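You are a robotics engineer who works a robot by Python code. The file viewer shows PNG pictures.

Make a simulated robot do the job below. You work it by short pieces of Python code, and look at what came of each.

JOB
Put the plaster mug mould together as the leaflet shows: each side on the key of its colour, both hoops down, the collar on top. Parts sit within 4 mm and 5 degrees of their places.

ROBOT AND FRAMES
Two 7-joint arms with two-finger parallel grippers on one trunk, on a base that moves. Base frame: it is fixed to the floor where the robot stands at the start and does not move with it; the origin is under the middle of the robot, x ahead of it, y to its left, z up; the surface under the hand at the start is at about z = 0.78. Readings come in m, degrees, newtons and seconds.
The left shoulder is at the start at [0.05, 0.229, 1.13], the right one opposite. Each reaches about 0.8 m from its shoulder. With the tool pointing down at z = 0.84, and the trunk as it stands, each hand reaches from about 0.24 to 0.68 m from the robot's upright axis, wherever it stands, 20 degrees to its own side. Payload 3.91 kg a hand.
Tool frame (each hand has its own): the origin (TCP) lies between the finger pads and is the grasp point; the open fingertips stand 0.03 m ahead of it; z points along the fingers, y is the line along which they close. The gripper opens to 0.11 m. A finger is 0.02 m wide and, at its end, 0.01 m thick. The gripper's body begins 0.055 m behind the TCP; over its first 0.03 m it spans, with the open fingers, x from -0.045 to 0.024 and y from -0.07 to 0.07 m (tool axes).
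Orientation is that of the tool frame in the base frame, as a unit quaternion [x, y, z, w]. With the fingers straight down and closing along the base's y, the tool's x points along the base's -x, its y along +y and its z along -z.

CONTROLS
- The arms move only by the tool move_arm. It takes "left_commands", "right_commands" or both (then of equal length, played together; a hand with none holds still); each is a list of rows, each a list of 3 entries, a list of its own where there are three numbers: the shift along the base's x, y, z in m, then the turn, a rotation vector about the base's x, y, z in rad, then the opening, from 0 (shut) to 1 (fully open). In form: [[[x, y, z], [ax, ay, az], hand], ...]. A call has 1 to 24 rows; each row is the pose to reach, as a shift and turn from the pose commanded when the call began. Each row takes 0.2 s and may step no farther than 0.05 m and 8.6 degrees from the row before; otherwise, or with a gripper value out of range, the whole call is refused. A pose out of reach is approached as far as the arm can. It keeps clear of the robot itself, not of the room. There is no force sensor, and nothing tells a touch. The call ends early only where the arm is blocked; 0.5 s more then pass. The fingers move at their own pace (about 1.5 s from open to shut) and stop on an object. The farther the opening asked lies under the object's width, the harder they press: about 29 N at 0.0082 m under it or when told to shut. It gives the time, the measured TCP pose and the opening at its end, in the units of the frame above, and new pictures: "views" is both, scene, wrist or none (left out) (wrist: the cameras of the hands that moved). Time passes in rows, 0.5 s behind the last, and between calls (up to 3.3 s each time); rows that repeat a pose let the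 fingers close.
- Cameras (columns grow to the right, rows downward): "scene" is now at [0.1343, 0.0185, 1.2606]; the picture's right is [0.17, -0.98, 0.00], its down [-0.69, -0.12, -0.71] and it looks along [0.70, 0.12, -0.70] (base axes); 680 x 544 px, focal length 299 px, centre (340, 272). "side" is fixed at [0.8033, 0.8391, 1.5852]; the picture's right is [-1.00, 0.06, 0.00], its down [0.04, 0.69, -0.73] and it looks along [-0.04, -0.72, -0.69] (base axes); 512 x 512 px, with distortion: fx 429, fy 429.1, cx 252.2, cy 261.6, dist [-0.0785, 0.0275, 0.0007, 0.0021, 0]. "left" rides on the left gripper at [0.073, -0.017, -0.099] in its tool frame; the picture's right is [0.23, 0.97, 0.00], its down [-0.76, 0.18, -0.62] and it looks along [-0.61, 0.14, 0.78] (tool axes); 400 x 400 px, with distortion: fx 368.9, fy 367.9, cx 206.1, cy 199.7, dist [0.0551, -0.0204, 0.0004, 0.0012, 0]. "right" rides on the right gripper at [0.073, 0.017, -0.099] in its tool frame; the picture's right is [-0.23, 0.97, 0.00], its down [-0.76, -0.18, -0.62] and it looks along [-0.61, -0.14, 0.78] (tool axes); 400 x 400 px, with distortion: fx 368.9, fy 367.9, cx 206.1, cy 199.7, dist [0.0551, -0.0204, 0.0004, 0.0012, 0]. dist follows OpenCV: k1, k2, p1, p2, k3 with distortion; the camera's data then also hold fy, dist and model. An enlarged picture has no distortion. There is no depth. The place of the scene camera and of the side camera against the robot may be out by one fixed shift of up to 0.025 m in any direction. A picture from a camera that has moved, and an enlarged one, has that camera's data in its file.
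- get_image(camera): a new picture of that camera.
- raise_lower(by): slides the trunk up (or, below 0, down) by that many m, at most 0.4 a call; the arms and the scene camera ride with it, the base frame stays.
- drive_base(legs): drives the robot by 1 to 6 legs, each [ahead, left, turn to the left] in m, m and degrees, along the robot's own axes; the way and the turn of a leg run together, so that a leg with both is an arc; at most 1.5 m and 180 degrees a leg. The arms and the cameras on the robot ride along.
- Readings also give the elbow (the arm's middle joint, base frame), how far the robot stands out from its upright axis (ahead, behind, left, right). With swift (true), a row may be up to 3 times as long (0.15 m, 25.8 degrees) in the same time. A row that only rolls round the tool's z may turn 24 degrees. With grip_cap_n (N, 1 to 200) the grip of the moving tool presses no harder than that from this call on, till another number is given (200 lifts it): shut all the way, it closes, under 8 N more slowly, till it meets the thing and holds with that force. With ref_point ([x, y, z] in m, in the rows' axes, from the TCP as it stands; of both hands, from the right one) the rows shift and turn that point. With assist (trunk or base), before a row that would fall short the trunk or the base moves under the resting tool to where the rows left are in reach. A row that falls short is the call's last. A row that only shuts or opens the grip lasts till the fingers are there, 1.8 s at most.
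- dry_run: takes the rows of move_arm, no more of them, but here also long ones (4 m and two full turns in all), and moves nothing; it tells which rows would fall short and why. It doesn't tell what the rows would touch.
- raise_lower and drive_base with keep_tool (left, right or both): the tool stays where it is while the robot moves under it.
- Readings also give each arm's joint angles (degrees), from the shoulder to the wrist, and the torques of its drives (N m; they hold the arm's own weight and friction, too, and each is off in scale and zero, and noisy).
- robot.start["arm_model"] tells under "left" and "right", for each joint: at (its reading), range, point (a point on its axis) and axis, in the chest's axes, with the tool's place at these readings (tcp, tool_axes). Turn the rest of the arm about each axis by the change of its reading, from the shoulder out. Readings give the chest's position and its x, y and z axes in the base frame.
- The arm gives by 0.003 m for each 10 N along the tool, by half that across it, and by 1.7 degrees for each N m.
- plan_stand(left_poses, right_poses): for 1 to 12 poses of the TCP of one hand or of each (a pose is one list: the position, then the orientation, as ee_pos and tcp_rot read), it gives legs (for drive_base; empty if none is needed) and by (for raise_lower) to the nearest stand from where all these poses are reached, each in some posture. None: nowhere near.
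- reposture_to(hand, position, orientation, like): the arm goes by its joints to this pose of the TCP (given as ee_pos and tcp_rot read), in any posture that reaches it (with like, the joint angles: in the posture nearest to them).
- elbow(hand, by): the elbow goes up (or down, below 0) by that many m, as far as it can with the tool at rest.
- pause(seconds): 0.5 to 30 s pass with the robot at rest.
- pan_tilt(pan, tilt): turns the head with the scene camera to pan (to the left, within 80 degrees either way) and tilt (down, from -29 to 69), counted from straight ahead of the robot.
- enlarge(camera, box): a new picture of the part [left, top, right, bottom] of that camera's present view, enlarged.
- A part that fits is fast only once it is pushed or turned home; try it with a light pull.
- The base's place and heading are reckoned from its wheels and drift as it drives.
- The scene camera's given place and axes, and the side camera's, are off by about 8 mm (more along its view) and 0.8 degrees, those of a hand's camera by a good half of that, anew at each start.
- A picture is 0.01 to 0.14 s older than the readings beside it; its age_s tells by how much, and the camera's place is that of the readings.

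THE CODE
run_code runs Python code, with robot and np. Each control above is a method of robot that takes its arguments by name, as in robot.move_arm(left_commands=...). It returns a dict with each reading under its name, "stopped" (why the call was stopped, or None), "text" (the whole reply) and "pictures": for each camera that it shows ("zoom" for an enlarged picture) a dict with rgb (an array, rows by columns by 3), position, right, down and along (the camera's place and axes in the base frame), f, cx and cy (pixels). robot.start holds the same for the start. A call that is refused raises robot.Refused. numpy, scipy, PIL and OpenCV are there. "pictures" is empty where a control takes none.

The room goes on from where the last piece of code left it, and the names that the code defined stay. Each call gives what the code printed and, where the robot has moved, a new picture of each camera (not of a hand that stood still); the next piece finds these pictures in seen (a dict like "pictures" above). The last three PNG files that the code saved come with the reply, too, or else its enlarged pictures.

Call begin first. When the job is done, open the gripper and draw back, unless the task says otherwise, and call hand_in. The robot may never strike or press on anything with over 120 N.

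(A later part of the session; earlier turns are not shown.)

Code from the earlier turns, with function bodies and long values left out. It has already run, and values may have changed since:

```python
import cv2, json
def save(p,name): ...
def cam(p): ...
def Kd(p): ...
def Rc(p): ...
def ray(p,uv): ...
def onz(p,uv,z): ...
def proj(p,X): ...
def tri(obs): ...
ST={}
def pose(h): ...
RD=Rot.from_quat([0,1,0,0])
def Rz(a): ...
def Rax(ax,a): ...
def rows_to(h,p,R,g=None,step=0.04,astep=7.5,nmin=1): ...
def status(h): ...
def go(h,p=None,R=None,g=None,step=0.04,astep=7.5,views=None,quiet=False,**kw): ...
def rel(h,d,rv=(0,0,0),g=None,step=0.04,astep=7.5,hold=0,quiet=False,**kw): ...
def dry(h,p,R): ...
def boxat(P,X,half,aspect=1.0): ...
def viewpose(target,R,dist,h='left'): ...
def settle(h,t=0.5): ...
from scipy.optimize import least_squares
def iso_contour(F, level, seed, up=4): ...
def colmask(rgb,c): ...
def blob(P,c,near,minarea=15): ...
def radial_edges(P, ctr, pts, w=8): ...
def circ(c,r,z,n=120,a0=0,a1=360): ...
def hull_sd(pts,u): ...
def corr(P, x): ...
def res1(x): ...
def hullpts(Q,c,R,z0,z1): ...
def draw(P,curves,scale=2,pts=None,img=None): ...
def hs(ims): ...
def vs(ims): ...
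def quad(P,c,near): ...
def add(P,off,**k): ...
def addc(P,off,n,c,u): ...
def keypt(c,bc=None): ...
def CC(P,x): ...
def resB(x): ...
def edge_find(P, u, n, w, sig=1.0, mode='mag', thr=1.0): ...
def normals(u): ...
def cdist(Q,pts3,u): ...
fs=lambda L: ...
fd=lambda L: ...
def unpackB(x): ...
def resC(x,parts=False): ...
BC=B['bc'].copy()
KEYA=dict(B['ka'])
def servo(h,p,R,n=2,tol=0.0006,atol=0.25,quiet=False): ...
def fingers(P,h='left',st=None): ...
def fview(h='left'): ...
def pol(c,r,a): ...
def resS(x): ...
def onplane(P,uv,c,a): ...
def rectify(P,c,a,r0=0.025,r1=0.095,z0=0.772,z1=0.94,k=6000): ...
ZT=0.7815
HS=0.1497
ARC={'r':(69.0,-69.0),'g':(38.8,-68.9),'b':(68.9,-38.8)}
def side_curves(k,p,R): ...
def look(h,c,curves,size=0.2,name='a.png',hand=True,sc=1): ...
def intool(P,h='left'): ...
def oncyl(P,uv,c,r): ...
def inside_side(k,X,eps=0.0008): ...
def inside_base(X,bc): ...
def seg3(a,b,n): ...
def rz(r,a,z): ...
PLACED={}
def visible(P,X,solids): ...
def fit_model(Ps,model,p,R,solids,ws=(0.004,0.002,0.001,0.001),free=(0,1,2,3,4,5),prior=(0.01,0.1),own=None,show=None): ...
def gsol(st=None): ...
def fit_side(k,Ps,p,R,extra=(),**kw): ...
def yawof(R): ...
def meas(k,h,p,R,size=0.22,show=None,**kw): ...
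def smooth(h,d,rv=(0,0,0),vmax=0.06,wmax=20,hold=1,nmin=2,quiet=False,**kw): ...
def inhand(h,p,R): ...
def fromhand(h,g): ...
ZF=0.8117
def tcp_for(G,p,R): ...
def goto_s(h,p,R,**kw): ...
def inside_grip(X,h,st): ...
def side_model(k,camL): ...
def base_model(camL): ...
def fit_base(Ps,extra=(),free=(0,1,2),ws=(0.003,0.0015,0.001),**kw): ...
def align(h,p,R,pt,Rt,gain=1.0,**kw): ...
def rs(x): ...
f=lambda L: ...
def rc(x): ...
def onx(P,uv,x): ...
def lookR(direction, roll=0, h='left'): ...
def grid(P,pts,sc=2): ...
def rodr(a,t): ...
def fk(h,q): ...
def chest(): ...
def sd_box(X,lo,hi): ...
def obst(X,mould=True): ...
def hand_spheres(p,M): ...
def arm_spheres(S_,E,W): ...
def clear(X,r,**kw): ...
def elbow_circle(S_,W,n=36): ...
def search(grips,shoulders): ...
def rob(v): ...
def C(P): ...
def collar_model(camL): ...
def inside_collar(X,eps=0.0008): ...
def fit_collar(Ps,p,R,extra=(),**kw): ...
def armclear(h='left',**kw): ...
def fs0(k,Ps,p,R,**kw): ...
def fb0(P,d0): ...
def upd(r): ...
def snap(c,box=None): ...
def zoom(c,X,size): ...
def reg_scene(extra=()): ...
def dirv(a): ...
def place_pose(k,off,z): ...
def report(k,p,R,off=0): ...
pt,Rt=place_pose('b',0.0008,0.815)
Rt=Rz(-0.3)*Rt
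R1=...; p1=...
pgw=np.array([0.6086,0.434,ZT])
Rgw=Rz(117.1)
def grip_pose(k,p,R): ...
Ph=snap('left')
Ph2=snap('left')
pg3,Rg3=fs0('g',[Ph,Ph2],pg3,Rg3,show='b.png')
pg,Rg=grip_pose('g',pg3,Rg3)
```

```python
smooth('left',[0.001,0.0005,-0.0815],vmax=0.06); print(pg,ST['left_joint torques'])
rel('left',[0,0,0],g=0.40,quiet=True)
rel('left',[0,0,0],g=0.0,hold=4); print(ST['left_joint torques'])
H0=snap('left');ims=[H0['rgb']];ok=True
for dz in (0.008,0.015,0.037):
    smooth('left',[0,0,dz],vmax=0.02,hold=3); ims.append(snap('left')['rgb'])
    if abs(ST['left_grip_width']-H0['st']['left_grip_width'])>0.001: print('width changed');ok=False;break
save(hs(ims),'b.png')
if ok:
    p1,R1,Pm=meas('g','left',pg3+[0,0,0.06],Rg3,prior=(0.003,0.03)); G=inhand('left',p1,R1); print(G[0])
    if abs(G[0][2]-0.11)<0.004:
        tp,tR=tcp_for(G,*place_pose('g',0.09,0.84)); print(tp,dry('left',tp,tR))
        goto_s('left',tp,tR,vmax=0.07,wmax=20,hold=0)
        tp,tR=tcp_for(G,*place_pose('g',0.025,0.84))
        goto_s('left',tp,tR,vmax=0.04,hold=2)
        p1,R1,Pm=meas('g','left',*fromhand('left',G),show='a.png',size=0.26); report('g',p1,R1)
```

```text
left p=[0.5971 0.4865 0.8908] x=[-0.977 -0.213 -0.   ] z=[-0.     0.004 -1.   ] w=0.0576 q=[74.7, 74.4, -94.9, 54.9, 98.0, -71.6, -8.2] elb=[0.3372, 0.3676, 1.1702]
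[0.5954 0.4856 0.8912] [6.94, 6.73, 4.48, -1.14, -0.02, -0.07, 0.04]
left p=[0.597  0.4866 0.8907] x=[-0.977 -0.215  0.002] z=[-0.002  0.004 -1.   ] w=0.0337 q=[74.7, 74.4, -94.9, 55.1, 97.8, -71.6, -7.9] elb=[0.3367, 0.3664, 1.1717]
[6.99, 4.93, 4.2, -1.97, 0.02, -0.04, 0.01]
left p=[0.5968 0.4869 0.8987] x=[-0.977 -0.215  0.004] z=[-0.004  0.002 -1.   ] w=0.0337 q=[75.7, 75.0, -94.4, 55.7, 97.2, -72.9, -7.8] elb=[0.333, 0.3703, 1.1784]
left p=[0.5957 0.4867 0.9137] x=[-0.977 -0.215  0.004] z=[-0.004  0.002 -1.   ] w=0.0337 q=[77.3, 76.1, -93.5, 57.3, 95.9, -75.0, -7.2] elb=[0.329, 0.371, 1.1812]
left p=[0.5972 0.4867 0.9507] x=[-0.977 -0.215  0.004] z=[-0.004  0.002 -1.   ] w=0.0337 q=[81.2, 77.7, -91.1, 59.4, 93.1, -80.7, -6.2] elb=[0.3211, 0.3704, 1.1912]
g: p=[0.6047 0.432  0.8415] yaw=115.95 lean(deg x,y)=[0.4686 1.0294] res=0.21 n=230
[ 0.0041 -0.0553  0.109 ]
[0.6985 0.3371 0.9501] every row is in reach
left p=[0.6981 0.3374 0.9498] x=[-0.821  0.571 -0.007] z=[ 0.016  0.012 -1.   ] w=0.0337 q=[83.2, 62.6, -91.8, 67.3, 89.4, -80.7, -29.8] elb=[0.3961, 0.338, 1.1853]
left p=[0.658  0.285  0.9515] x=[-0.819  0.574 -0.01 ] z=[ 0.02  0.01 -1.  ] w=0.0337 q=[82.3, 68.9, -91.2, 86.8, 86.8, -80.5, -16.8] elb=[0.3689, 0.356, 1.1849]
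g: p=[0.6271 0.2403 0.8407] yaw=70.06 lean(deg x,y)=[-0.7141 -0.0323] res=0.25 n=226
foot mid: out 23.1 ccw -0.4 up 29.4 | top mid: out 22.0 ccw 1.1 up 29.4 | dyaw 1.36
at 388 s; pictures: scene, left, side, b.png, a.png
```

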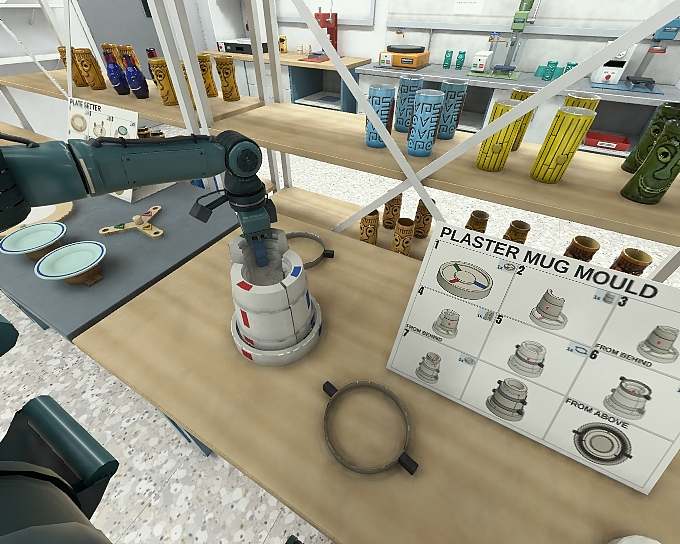

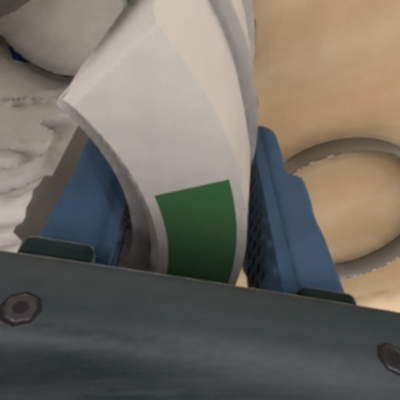

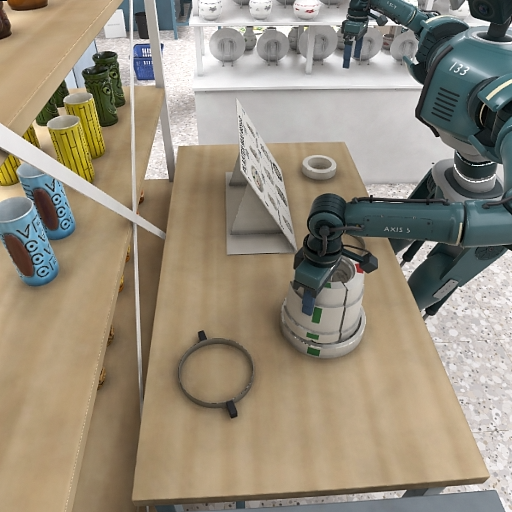

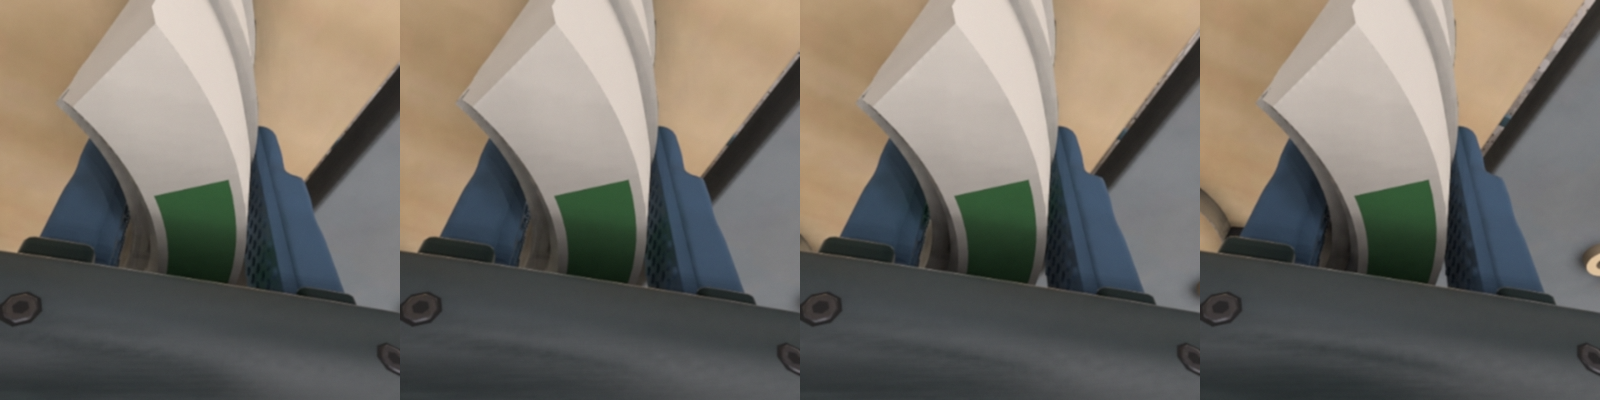

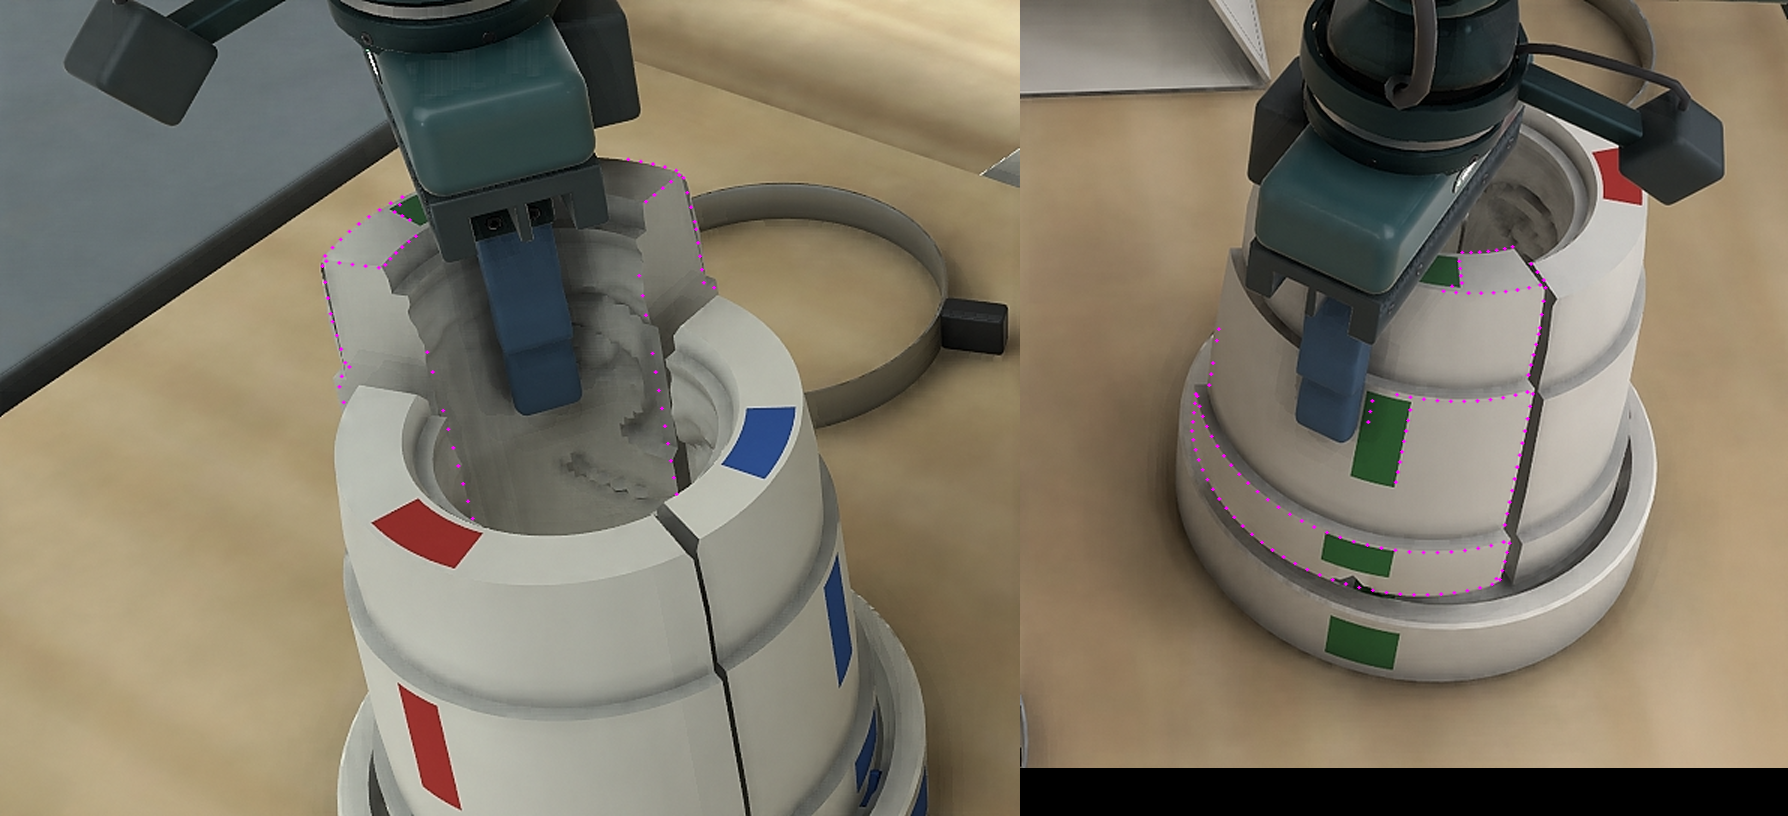

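```python
pt,Rt=place_pose('g',0.006,0.826); Rt=Rz(-0.5)*Rt
align('left',p1,R1,pt,Rt)
p1,R1,Pm=meas('g','left',pt,Rt,show='a.png',size=0.24); report('g',p1,R1)
Pz=zoom('side',np.r_[pol(BC,0.08,68.7),0.83],0.13); save(Pz,'b.png')
```

```text
left p=[0.6524 0.2711 0.9345] x=[-0.801  0.598 -0.007] z=[ 0.012  0.004 -1.   ] w=0.0336 q=[82.4, 69.0, -94.3, 89.4, 86.7, -77.9, -15.9] elb=[0.3666, 0.3559, 1.1864]
g: p=[0.6166 0.2275 0.8248] yaw=68.21 lean(deg x,y)=[-0.2223  0.2522] res=0.22 n=208
foot mid: out 6.6 ccw -1.5 up 13.1 | top mid: out 6.8 ccw -0.6 up 13.1 | dyaw -0.49
at 391 s; pictures: scene, left, side, a.png, b.png
```

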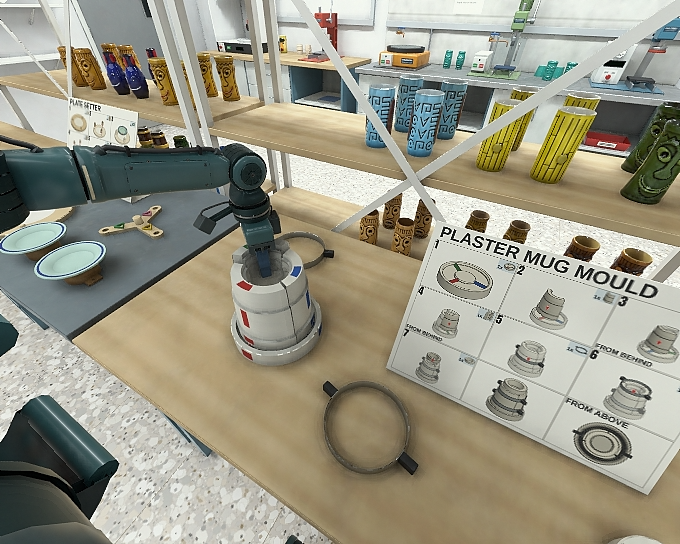

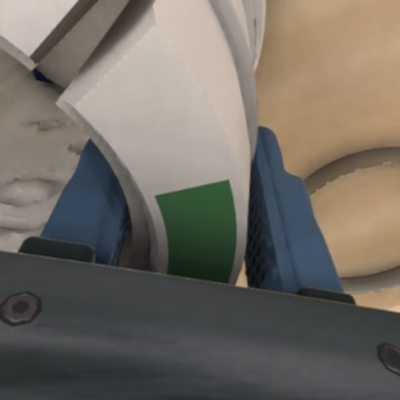

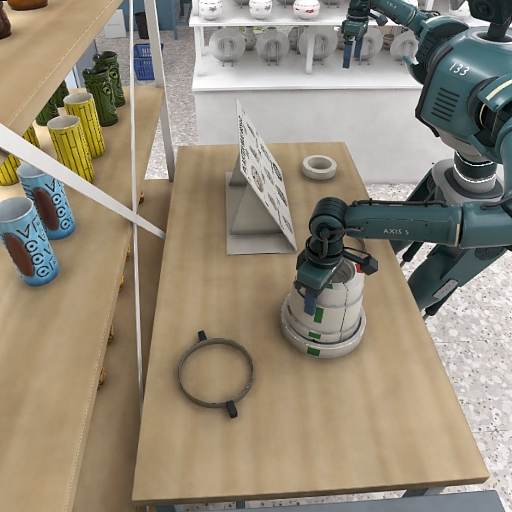

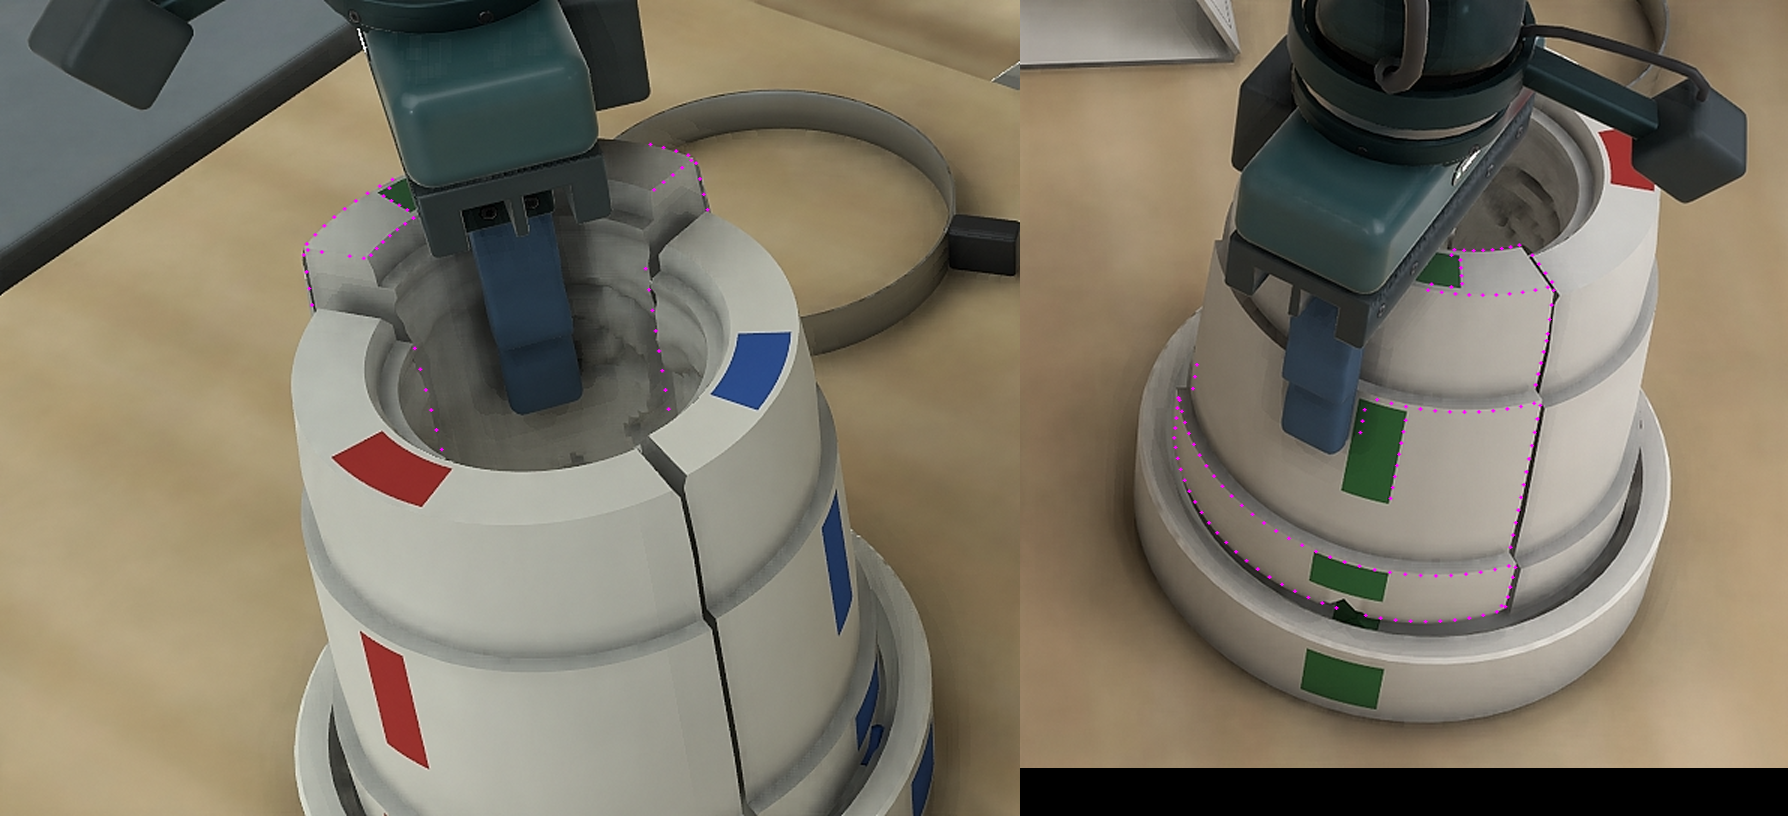

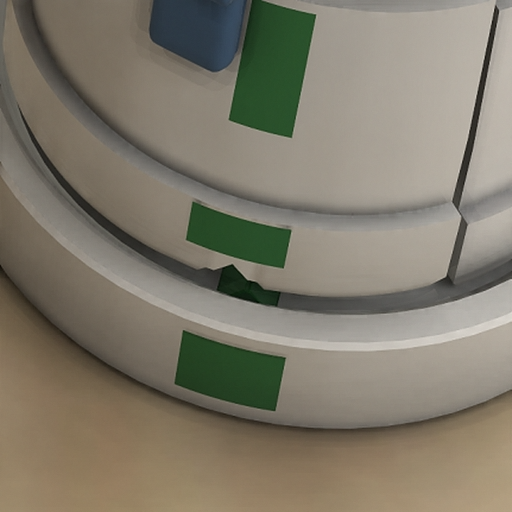

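```python
u=dirv(53.5);t=dirv(143.5)
smooth('left',-0.0045*u+0.0006*t+[0,0,-0.0025],vmax=0.008,hold=2,quiet=True)
p1,R1,Pm=meas('g','left',p1-0.0045*u+0.0006*t+[0,0,-0.0025],R1,size=0.24); report('g',p1,R1); print(ST['left_joint torques'])
def errs(k,p,R):
    mid=KEYA[k]+sum(ARC[k])/2;X=rz(0.06,sum(ARC[k])/2,0);e=(p+R.apply(X))-(np.r_[BC,ZF]+Rz(KEYA[k]).apply(X)); return e@dirv(mid),e@dirv(mid+90),e[2]
o,c,zu=errs('g',p1,R1)
d=np.clip(0.001-o,-0.0015,0.001)*u+np.clip(-0.0005-c,-0.0007,0.0007)*t+[0,0,0.004-zu]
smooth('left',d,vmax=0.008,hold=2)
p1,R1,Pm=meas('g','left',p1+d,R1,size=0.24,show='a.png'); report('g',p1,R1); print(ST['left_joint torques'])
```

```text
g: p=[0.6134 0.2243 0.8236] yaw=68.53 lean(deg x,y)=[-0.281   0.2157] res=0.22 n=198
foot mid: out 2.2 ccw -0.4 up 11.9 | top mid: out 2.2 ccw 0.5 up 11.9 | dyaw -0.17
[9.96, 1.35, 7.06, 1.05, 0.2, -0.01, 0.03]
left p=[0.6468 0.2658 0.9256] x=[-0.8    0.6   -0.006] z=[ 0.013  0.006 -1.   ] w=0.0336 q=[81.3, 69.2, -94.5, 90.8, 86.0, -76.8, -14.5] elb=[0.3637, 0.3564, 1.1833]
g: p=[0.6147 0.226  0.815 ] yaw=69.11 lean(deg x,y)=[-0.8124 -1.2007] res=0.26 n=173
foot mid: out 4.3 ccw 0.1 up 4.8 | top mid: out 0.5 ccw -0.0 up 4.8 | dyaw 0.41
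[9.72, 1.62, 6.57, 0.36, 0.29, -0.24, 0.07]
at 395 s; pictures: scene, left, side, a.png
```

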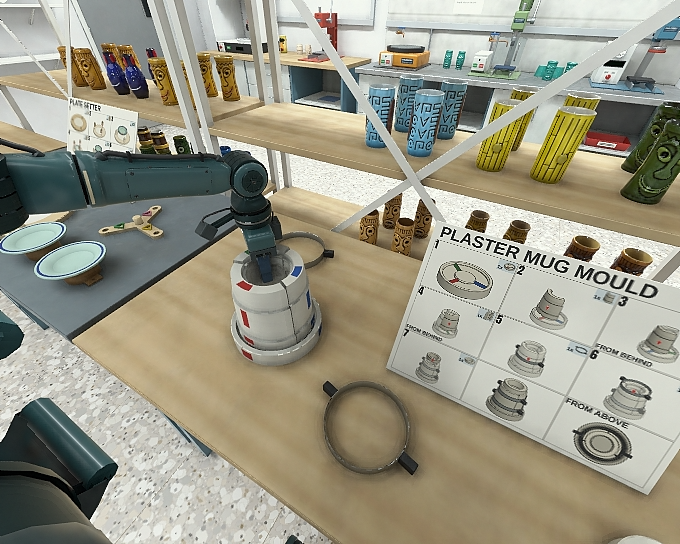

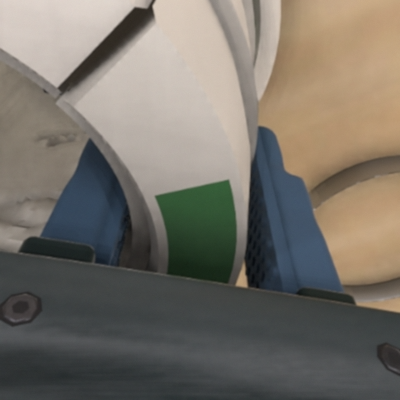

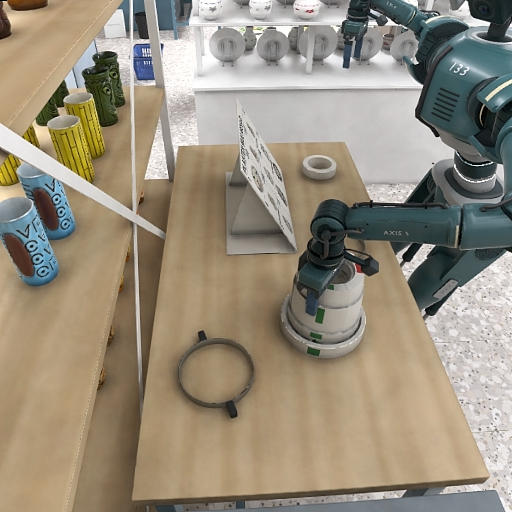

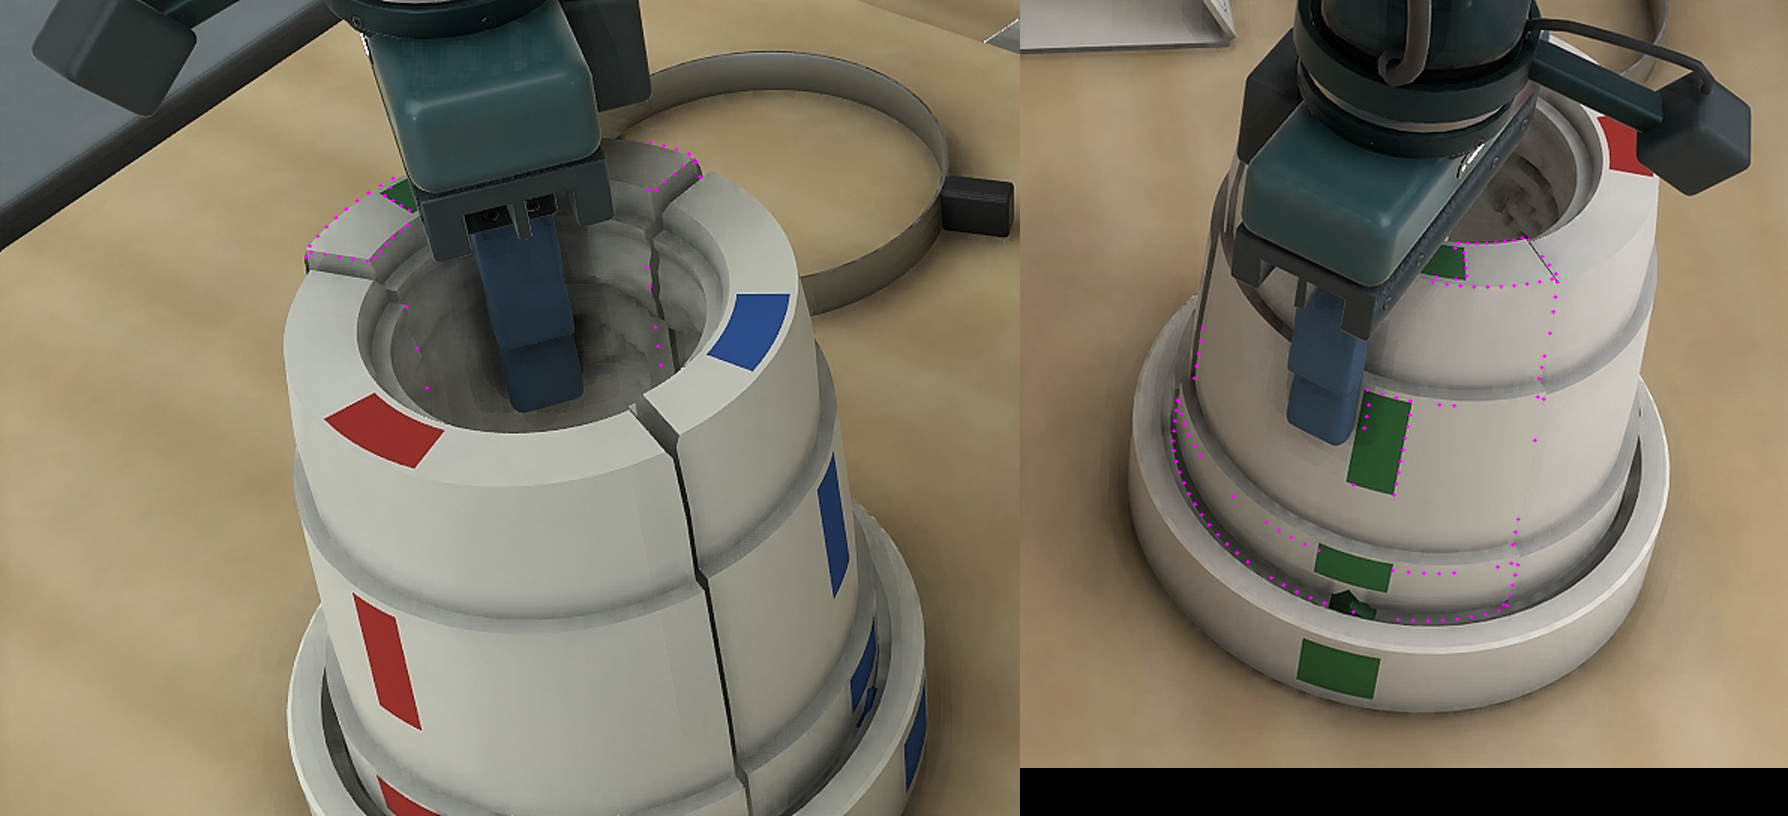

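```python
smooth('left',-0.0004*t+[0,0,-0.0068],vmax=0.008,hold=2); print(ST['left_joint torques'])
p1,R1,Pm=meas('g','left',*place_pose('g',0.0007,ZF),size=0.24,show='a.png',ws=(0.0015,0.001,0.001)); report('g',p1,R1)
```

```text
left p=[0.6461 0.2667 0.9226] x=[-0.802  0.598 -0.001] z=[ 0.007  0.008 -1.   ] w=0.0336 q=[80.8, 68.6, -94.6, 90.1, 85.8, -76.7, -14.5] elb=[0.3674, 0.3546, 1.1805]
[9.2, 0.93, 6.23, 0.58, 0.42, 0.55, 0.0]
g: p=[0.6128 0.2252 0.811 ] yaw=68.87 lean(deg x,y)=[-0.0466 -0.8513] res=0.30 n=167
foot mid: out 2.5 ccw 0.9 up 0.1 | top mid: out 0.7 ccw -0.3 up 0.1 | dyaw 0.17
at 397 s; pictures: scene, left, side, a.png
```

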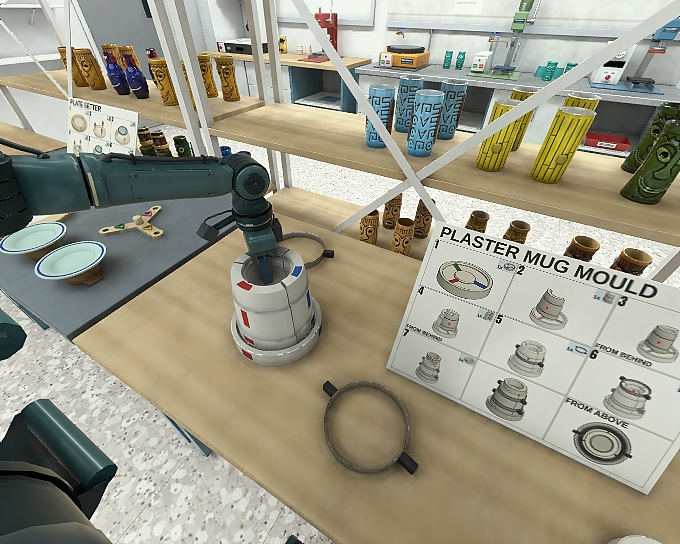

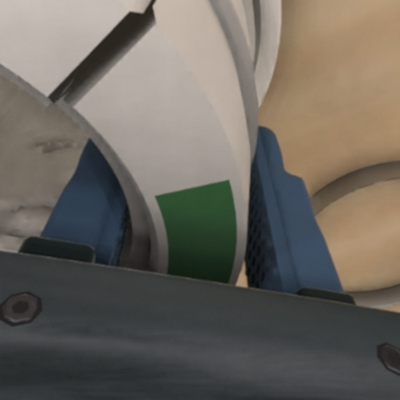

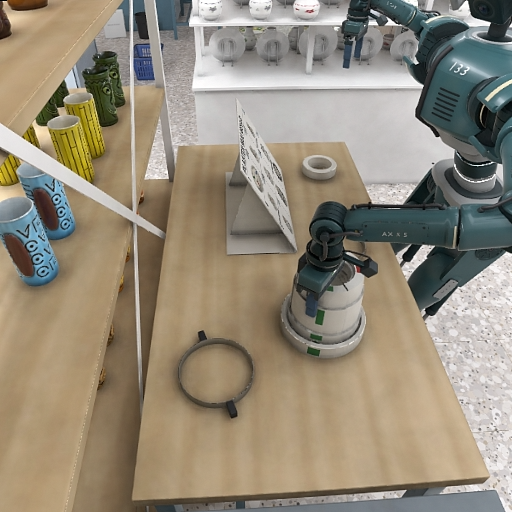

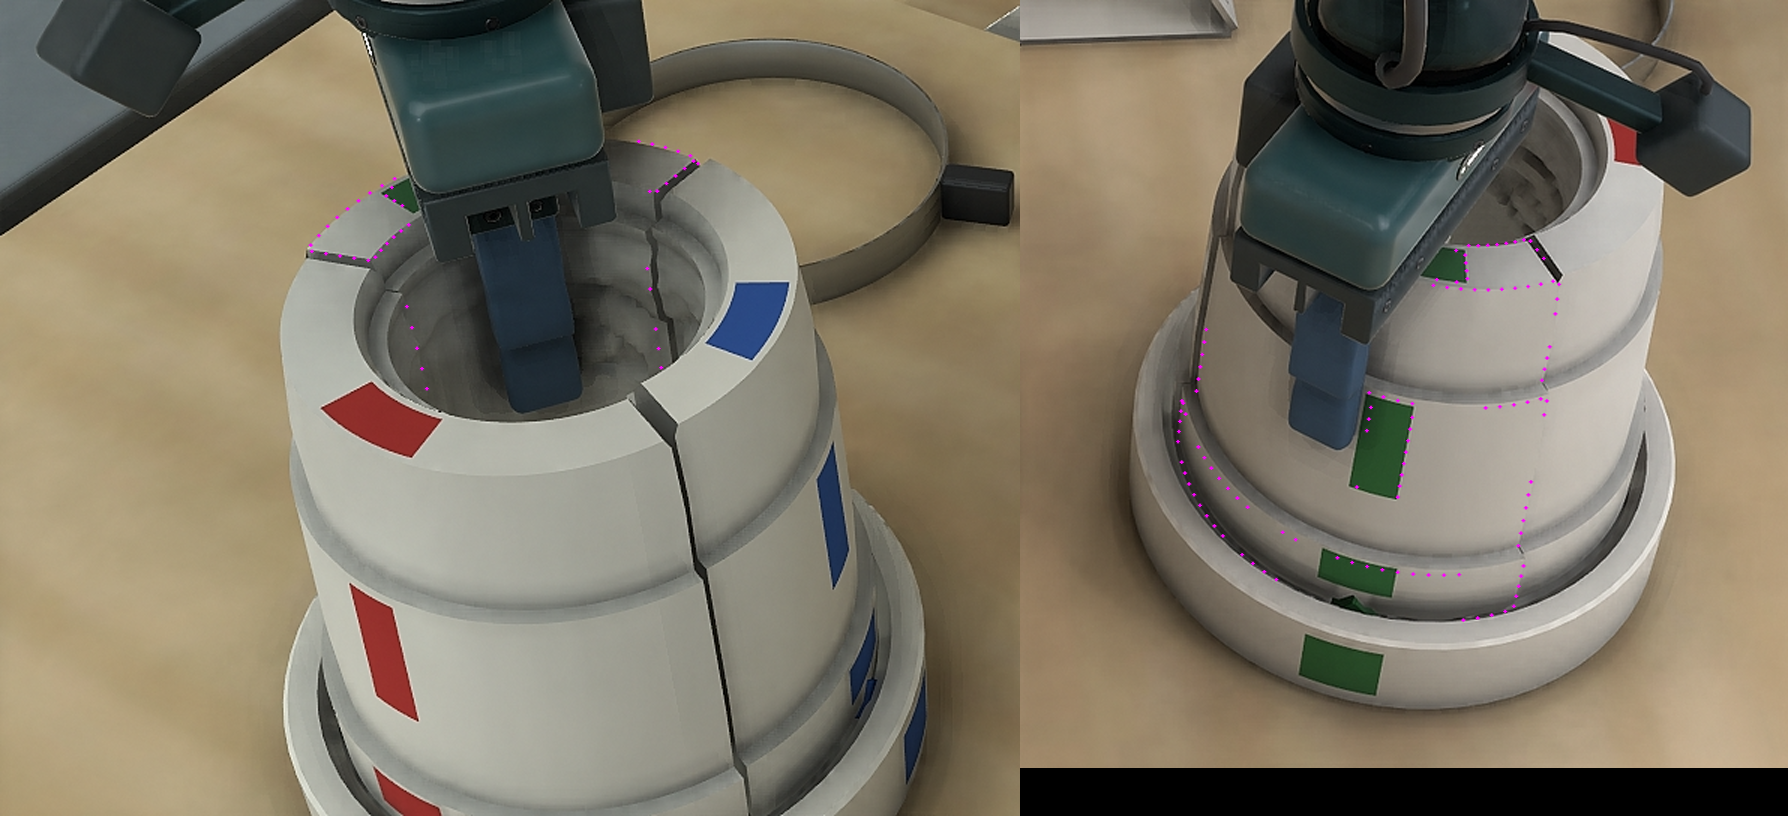

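```python
rel('left',[0,0,0],g=0.36,hold=1,quiet=True)
rel('left',[0,0,0],g=0.46,hold=1)
smooth('left',[0,0,0.12],vmax=0.08,quiet=True)
rel('left',[0,0,0],g=0.9,quiet=True)
R=Rz(-30)*Rax([0,1,0],22)*RD; p=viewpose(np.r_[BC,0.96],R,0.27); print(p,dry('left',p,R))
goto_s('left',p,R,vmax=0.12,wmax=30)
Ptop=snap('left',[50,0,340,290]); save(cv2.resize(Ptop['rgb'],None,fx=2,fy=2,interpolation=cv2.INTER_CUBIC),'b.png')
goto_s('left',[0.50,0.47,1.08],Rz(0)*RD,vmax=0.15,wmax=35)
PLACED['g']=place_pose('g',0.0007,ZF)
Pm=[zoom('scene',np.r_[BC,0.89],0.26),zoom('side',np.r_[BC,0.89],0.27)]
def top_model(k):
    A,Bq=ARC[k]
    cs=[(circ((0,0),0.0655,HS,30,Bq+4,A-4),1),(circ((0,0),0.0468,HS,24,Bq+4,A-4),0.7),(circ((0,0),0.0493,HS,5,-11,11),1.5),(circ((0,0),0.0628,HS,5,-11,11),1.5)]
    for s in (1,-1): cs.append((seg3(rz(0.051,s*14.06,HS),rz(0.061,s*14.06,HS),6),2))
    return lambda c:cs
for k in 'rbg':
    p,R,e,n=fit_model(Pm+[Ptop],top_model(k),*place_pose(k,0,ZF),gsol(),free=(0,1,5),ws=(0.003,0.0015,0.001)); print(k,p,e,n); report(k,p,R); PLACED[k]=(p,R)
save(hs([P['rgb'] for P in Pm]),'a.png')
Zs_h1=zoom('scene',[0.515,-0.04,0.79],0.24);Zd_h1=zoom('side',[0.515,-0.04,0.79],0.26)
Zs_h2=zoom('scene',[0.855,0.35,0.79],0.22);Zd_h2=zoom('side',[0.855,0.35,0.79],0.26)
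save(vs([hs([Zs_h1['rgb'],Zd_h1['rgb']]),hs([Zs_h2['rgb'],Zd_h2['rgb']])]),'c.png')
```

```text
left p=[0.6466 0.2665 0.9186] x=[-0.802  0.598 -0.001] z=[ 0.007  0.008 -1.   ] w=0.0505 q=[80.5, 68.6, -94.7, 90.0, 85.8, -76.4, -14.6] elb=[0.3674, 0.3546, 1.1805]
[0.606  0.2121 1.1076] every row is in reach
left p=[0.6054 0.2123 1.1078] x=[-0.802  0.47   0.368] z=[-0.318  0.186 -0.93 ] w=0.099 q=[110.1, 58.6, -102.5, 93.1, 101.9, -115.8, 3.9] elb=[0.4064, 0.3296, 1.2627]
left p=[0.4991 0.4717 1.0794] x=[-1.    -0.004  0.002] z=[-0.002 -0.002 -1.   ] w=0.099 q=[113.8, 96.8, -98.0, 83.5, 85.5, -105.4, -13.4] elb=[0.225, 0.3829, 1.1926]
r [0.6106 0.2205 0.8117] 0.28739617920847677 233
foot mid: out 1.3 ccw 0.7 up 0.0 | top mid: out 1.3 ccw 0.7 up 0.0 | dyaw -1.51
b [0.6137 0.2218 0.8117] 0.2473733230724895 234
foot mid: out 1.7 ccw -0.2 up 0.0 | top mid: out 1.7 ccw -0.2 up 0.0 | dyaw -1.19
g [0.6117 0.2236 0.8117] 0.26434360395817624 234
foot mid: out 0.6 ccw -0.3 up 0.0 | top mid: out 0.6 ccw -0.3 up 0.0 | dyaw -0.99
at 408 s; pictures: scene, left, side, b.png, a.png, c.png
```

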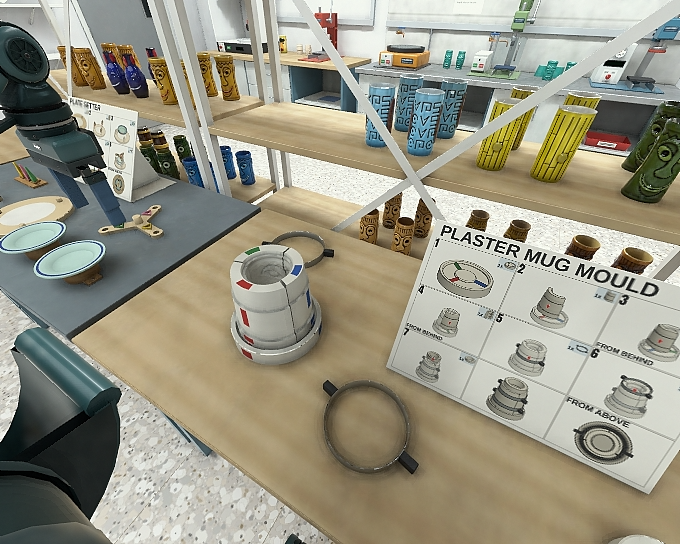

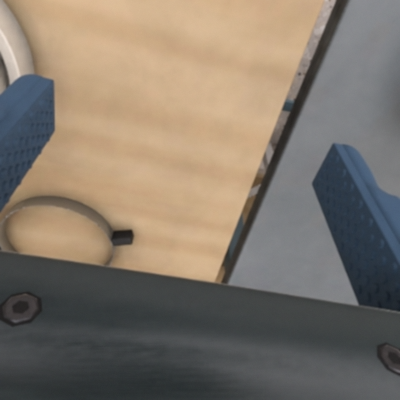

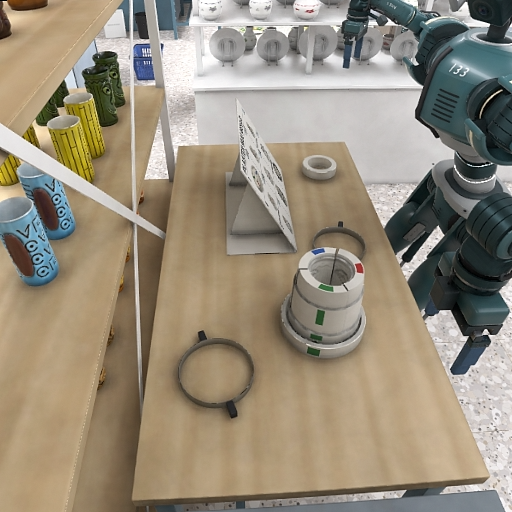

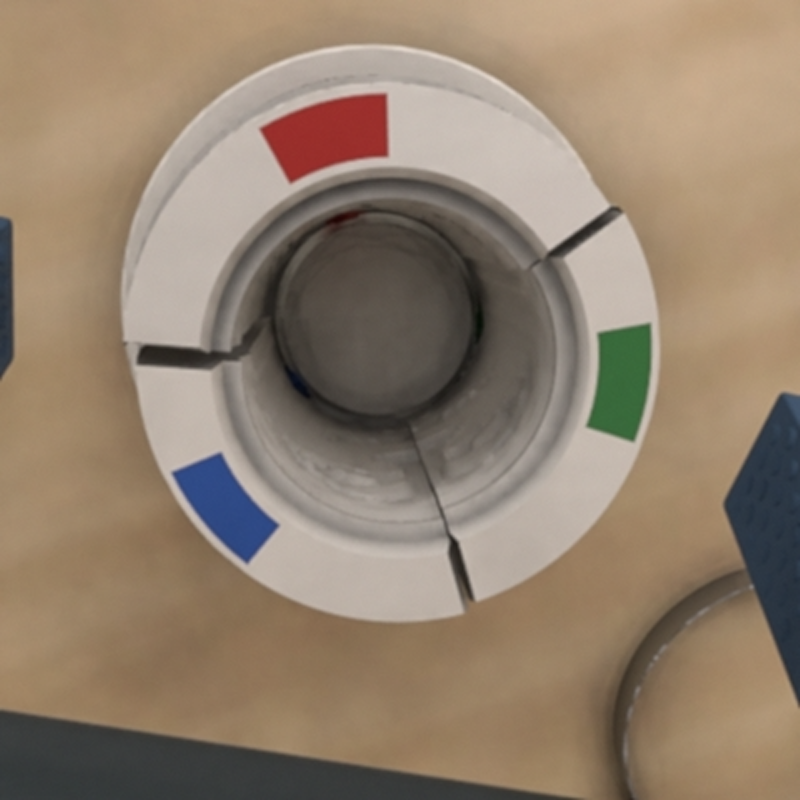

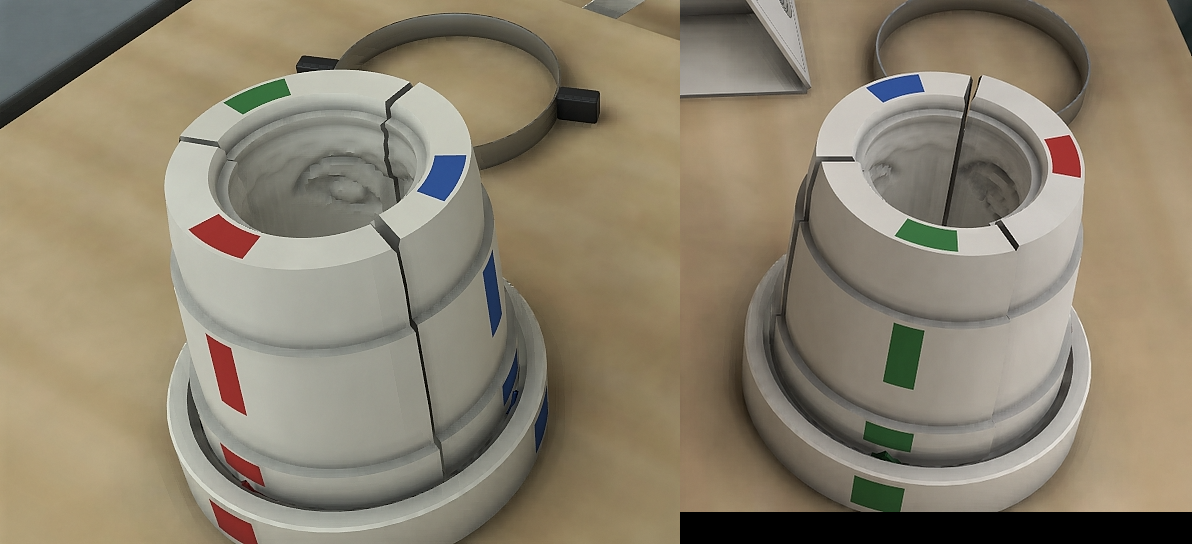

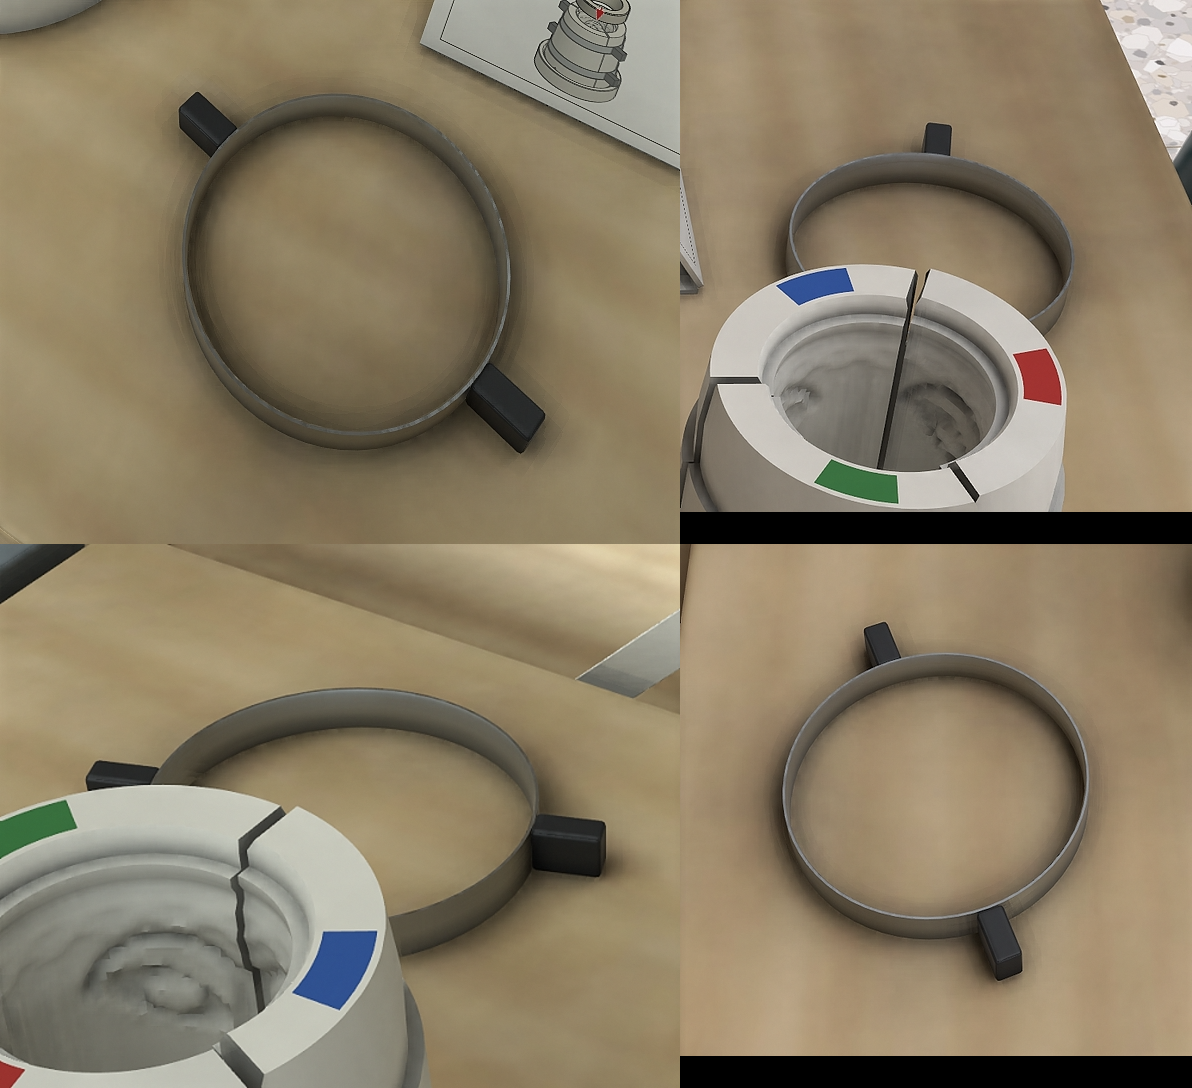

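```python
def fithoop0(P,c0,outer,topmid,botout,botin):
    Q=C(P)
    def r(x):
        c=x[:2];ro,ri,hh=x[2:5]
        return np.r_[cdist(Q,circ(c,ro,ZT+hh),outer),cdist(Q,circ(c,(ro+ri)/2,ZT+hh),topmid),cdist(Q,circ(c,ro,ZT),botout),cdist(Q,circ(c,ri,ZT),botin),(ro-ri-0.002)*1000]
    s=least_squares(r,np.r_[c0,0.076,0.074,0.016],x_scale=0.001); print(s.x,s.fun.round(1)); return s.x
A=lambda L,o=(0,0):np.array(L,float)-o
h1=fithoop0(Zs_h1,[0.518,-0.04],A([(183,250),(335,94),(511,275)]),A([(340,432)]),A([(350,450)]),A([(335,117)]))
o=(680,544)
h2=fithoop0(Zd_h2,[0.855,0.35],A([(783,800),(945,653),(1089,775)],o),A([(930,917)],o),A([(930,939)],o),A([(945,677)],o))
def polar(X,c): 
    d=X[:,:2]-c[:2]; return np.c_[np.hypot(*d.T),np.degrees(np.arctan2(d[:,1],d[:,0]))]
for z in (0.018,0.022):
    print(z,polar(onz(C(Zd_h2),A([(978,911),(1003,905),(1022,953),(997,960),(864,627),(887,622)],o),ZT+z),h2))
print(polar(onz(C(Zd_h2),A([(997,979),(1021,973)],o),ZT),h2))
a=zoom('scene',np.r_[h1[:2]+[-0.015,-0.09],0.79],0.07);b=zoom('side',[0.828,0.435,0.79],0.08);c_=zoom('scene',[0.88,0.265,0.79],0.08)
ZL=(a,b,c_)
save(hs([a['rgb'],b['rgb'],c_['rgb']]),'a.png')
```

```text
[ 0.522  -0.039   0.0717  0.0698  0.019 ] [ 0.1 -0.1  0.1 -0.1  0.   0.  -0.1]
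[0.8552 0.3448 0.0786 0.0766 0.0196] [-0.   0.1 -0.   0.1 -0.1 -0.1  0. ]
0.018 [[  0.0774 105.4527]
 [  0.0792 114.4728]
 [  0.1057 113.038 ]
 [  0.1044 106.3616]
 [  0.1077 -67.442 ]
 [  0.1063 -74.369 ]]
0.022 [[  0.0796 105.1207]
 [  0.0812 113.8724]
 [  0.1076 112.6173]
 [  0.1064 106.0919]
 [  0.1047 -67.0209]
 [  0.1032 -74.1087]]
[[  0.1048 106.0206]
 [  0.1063 112.4237]]
at 408 s; pictures: a.png
```

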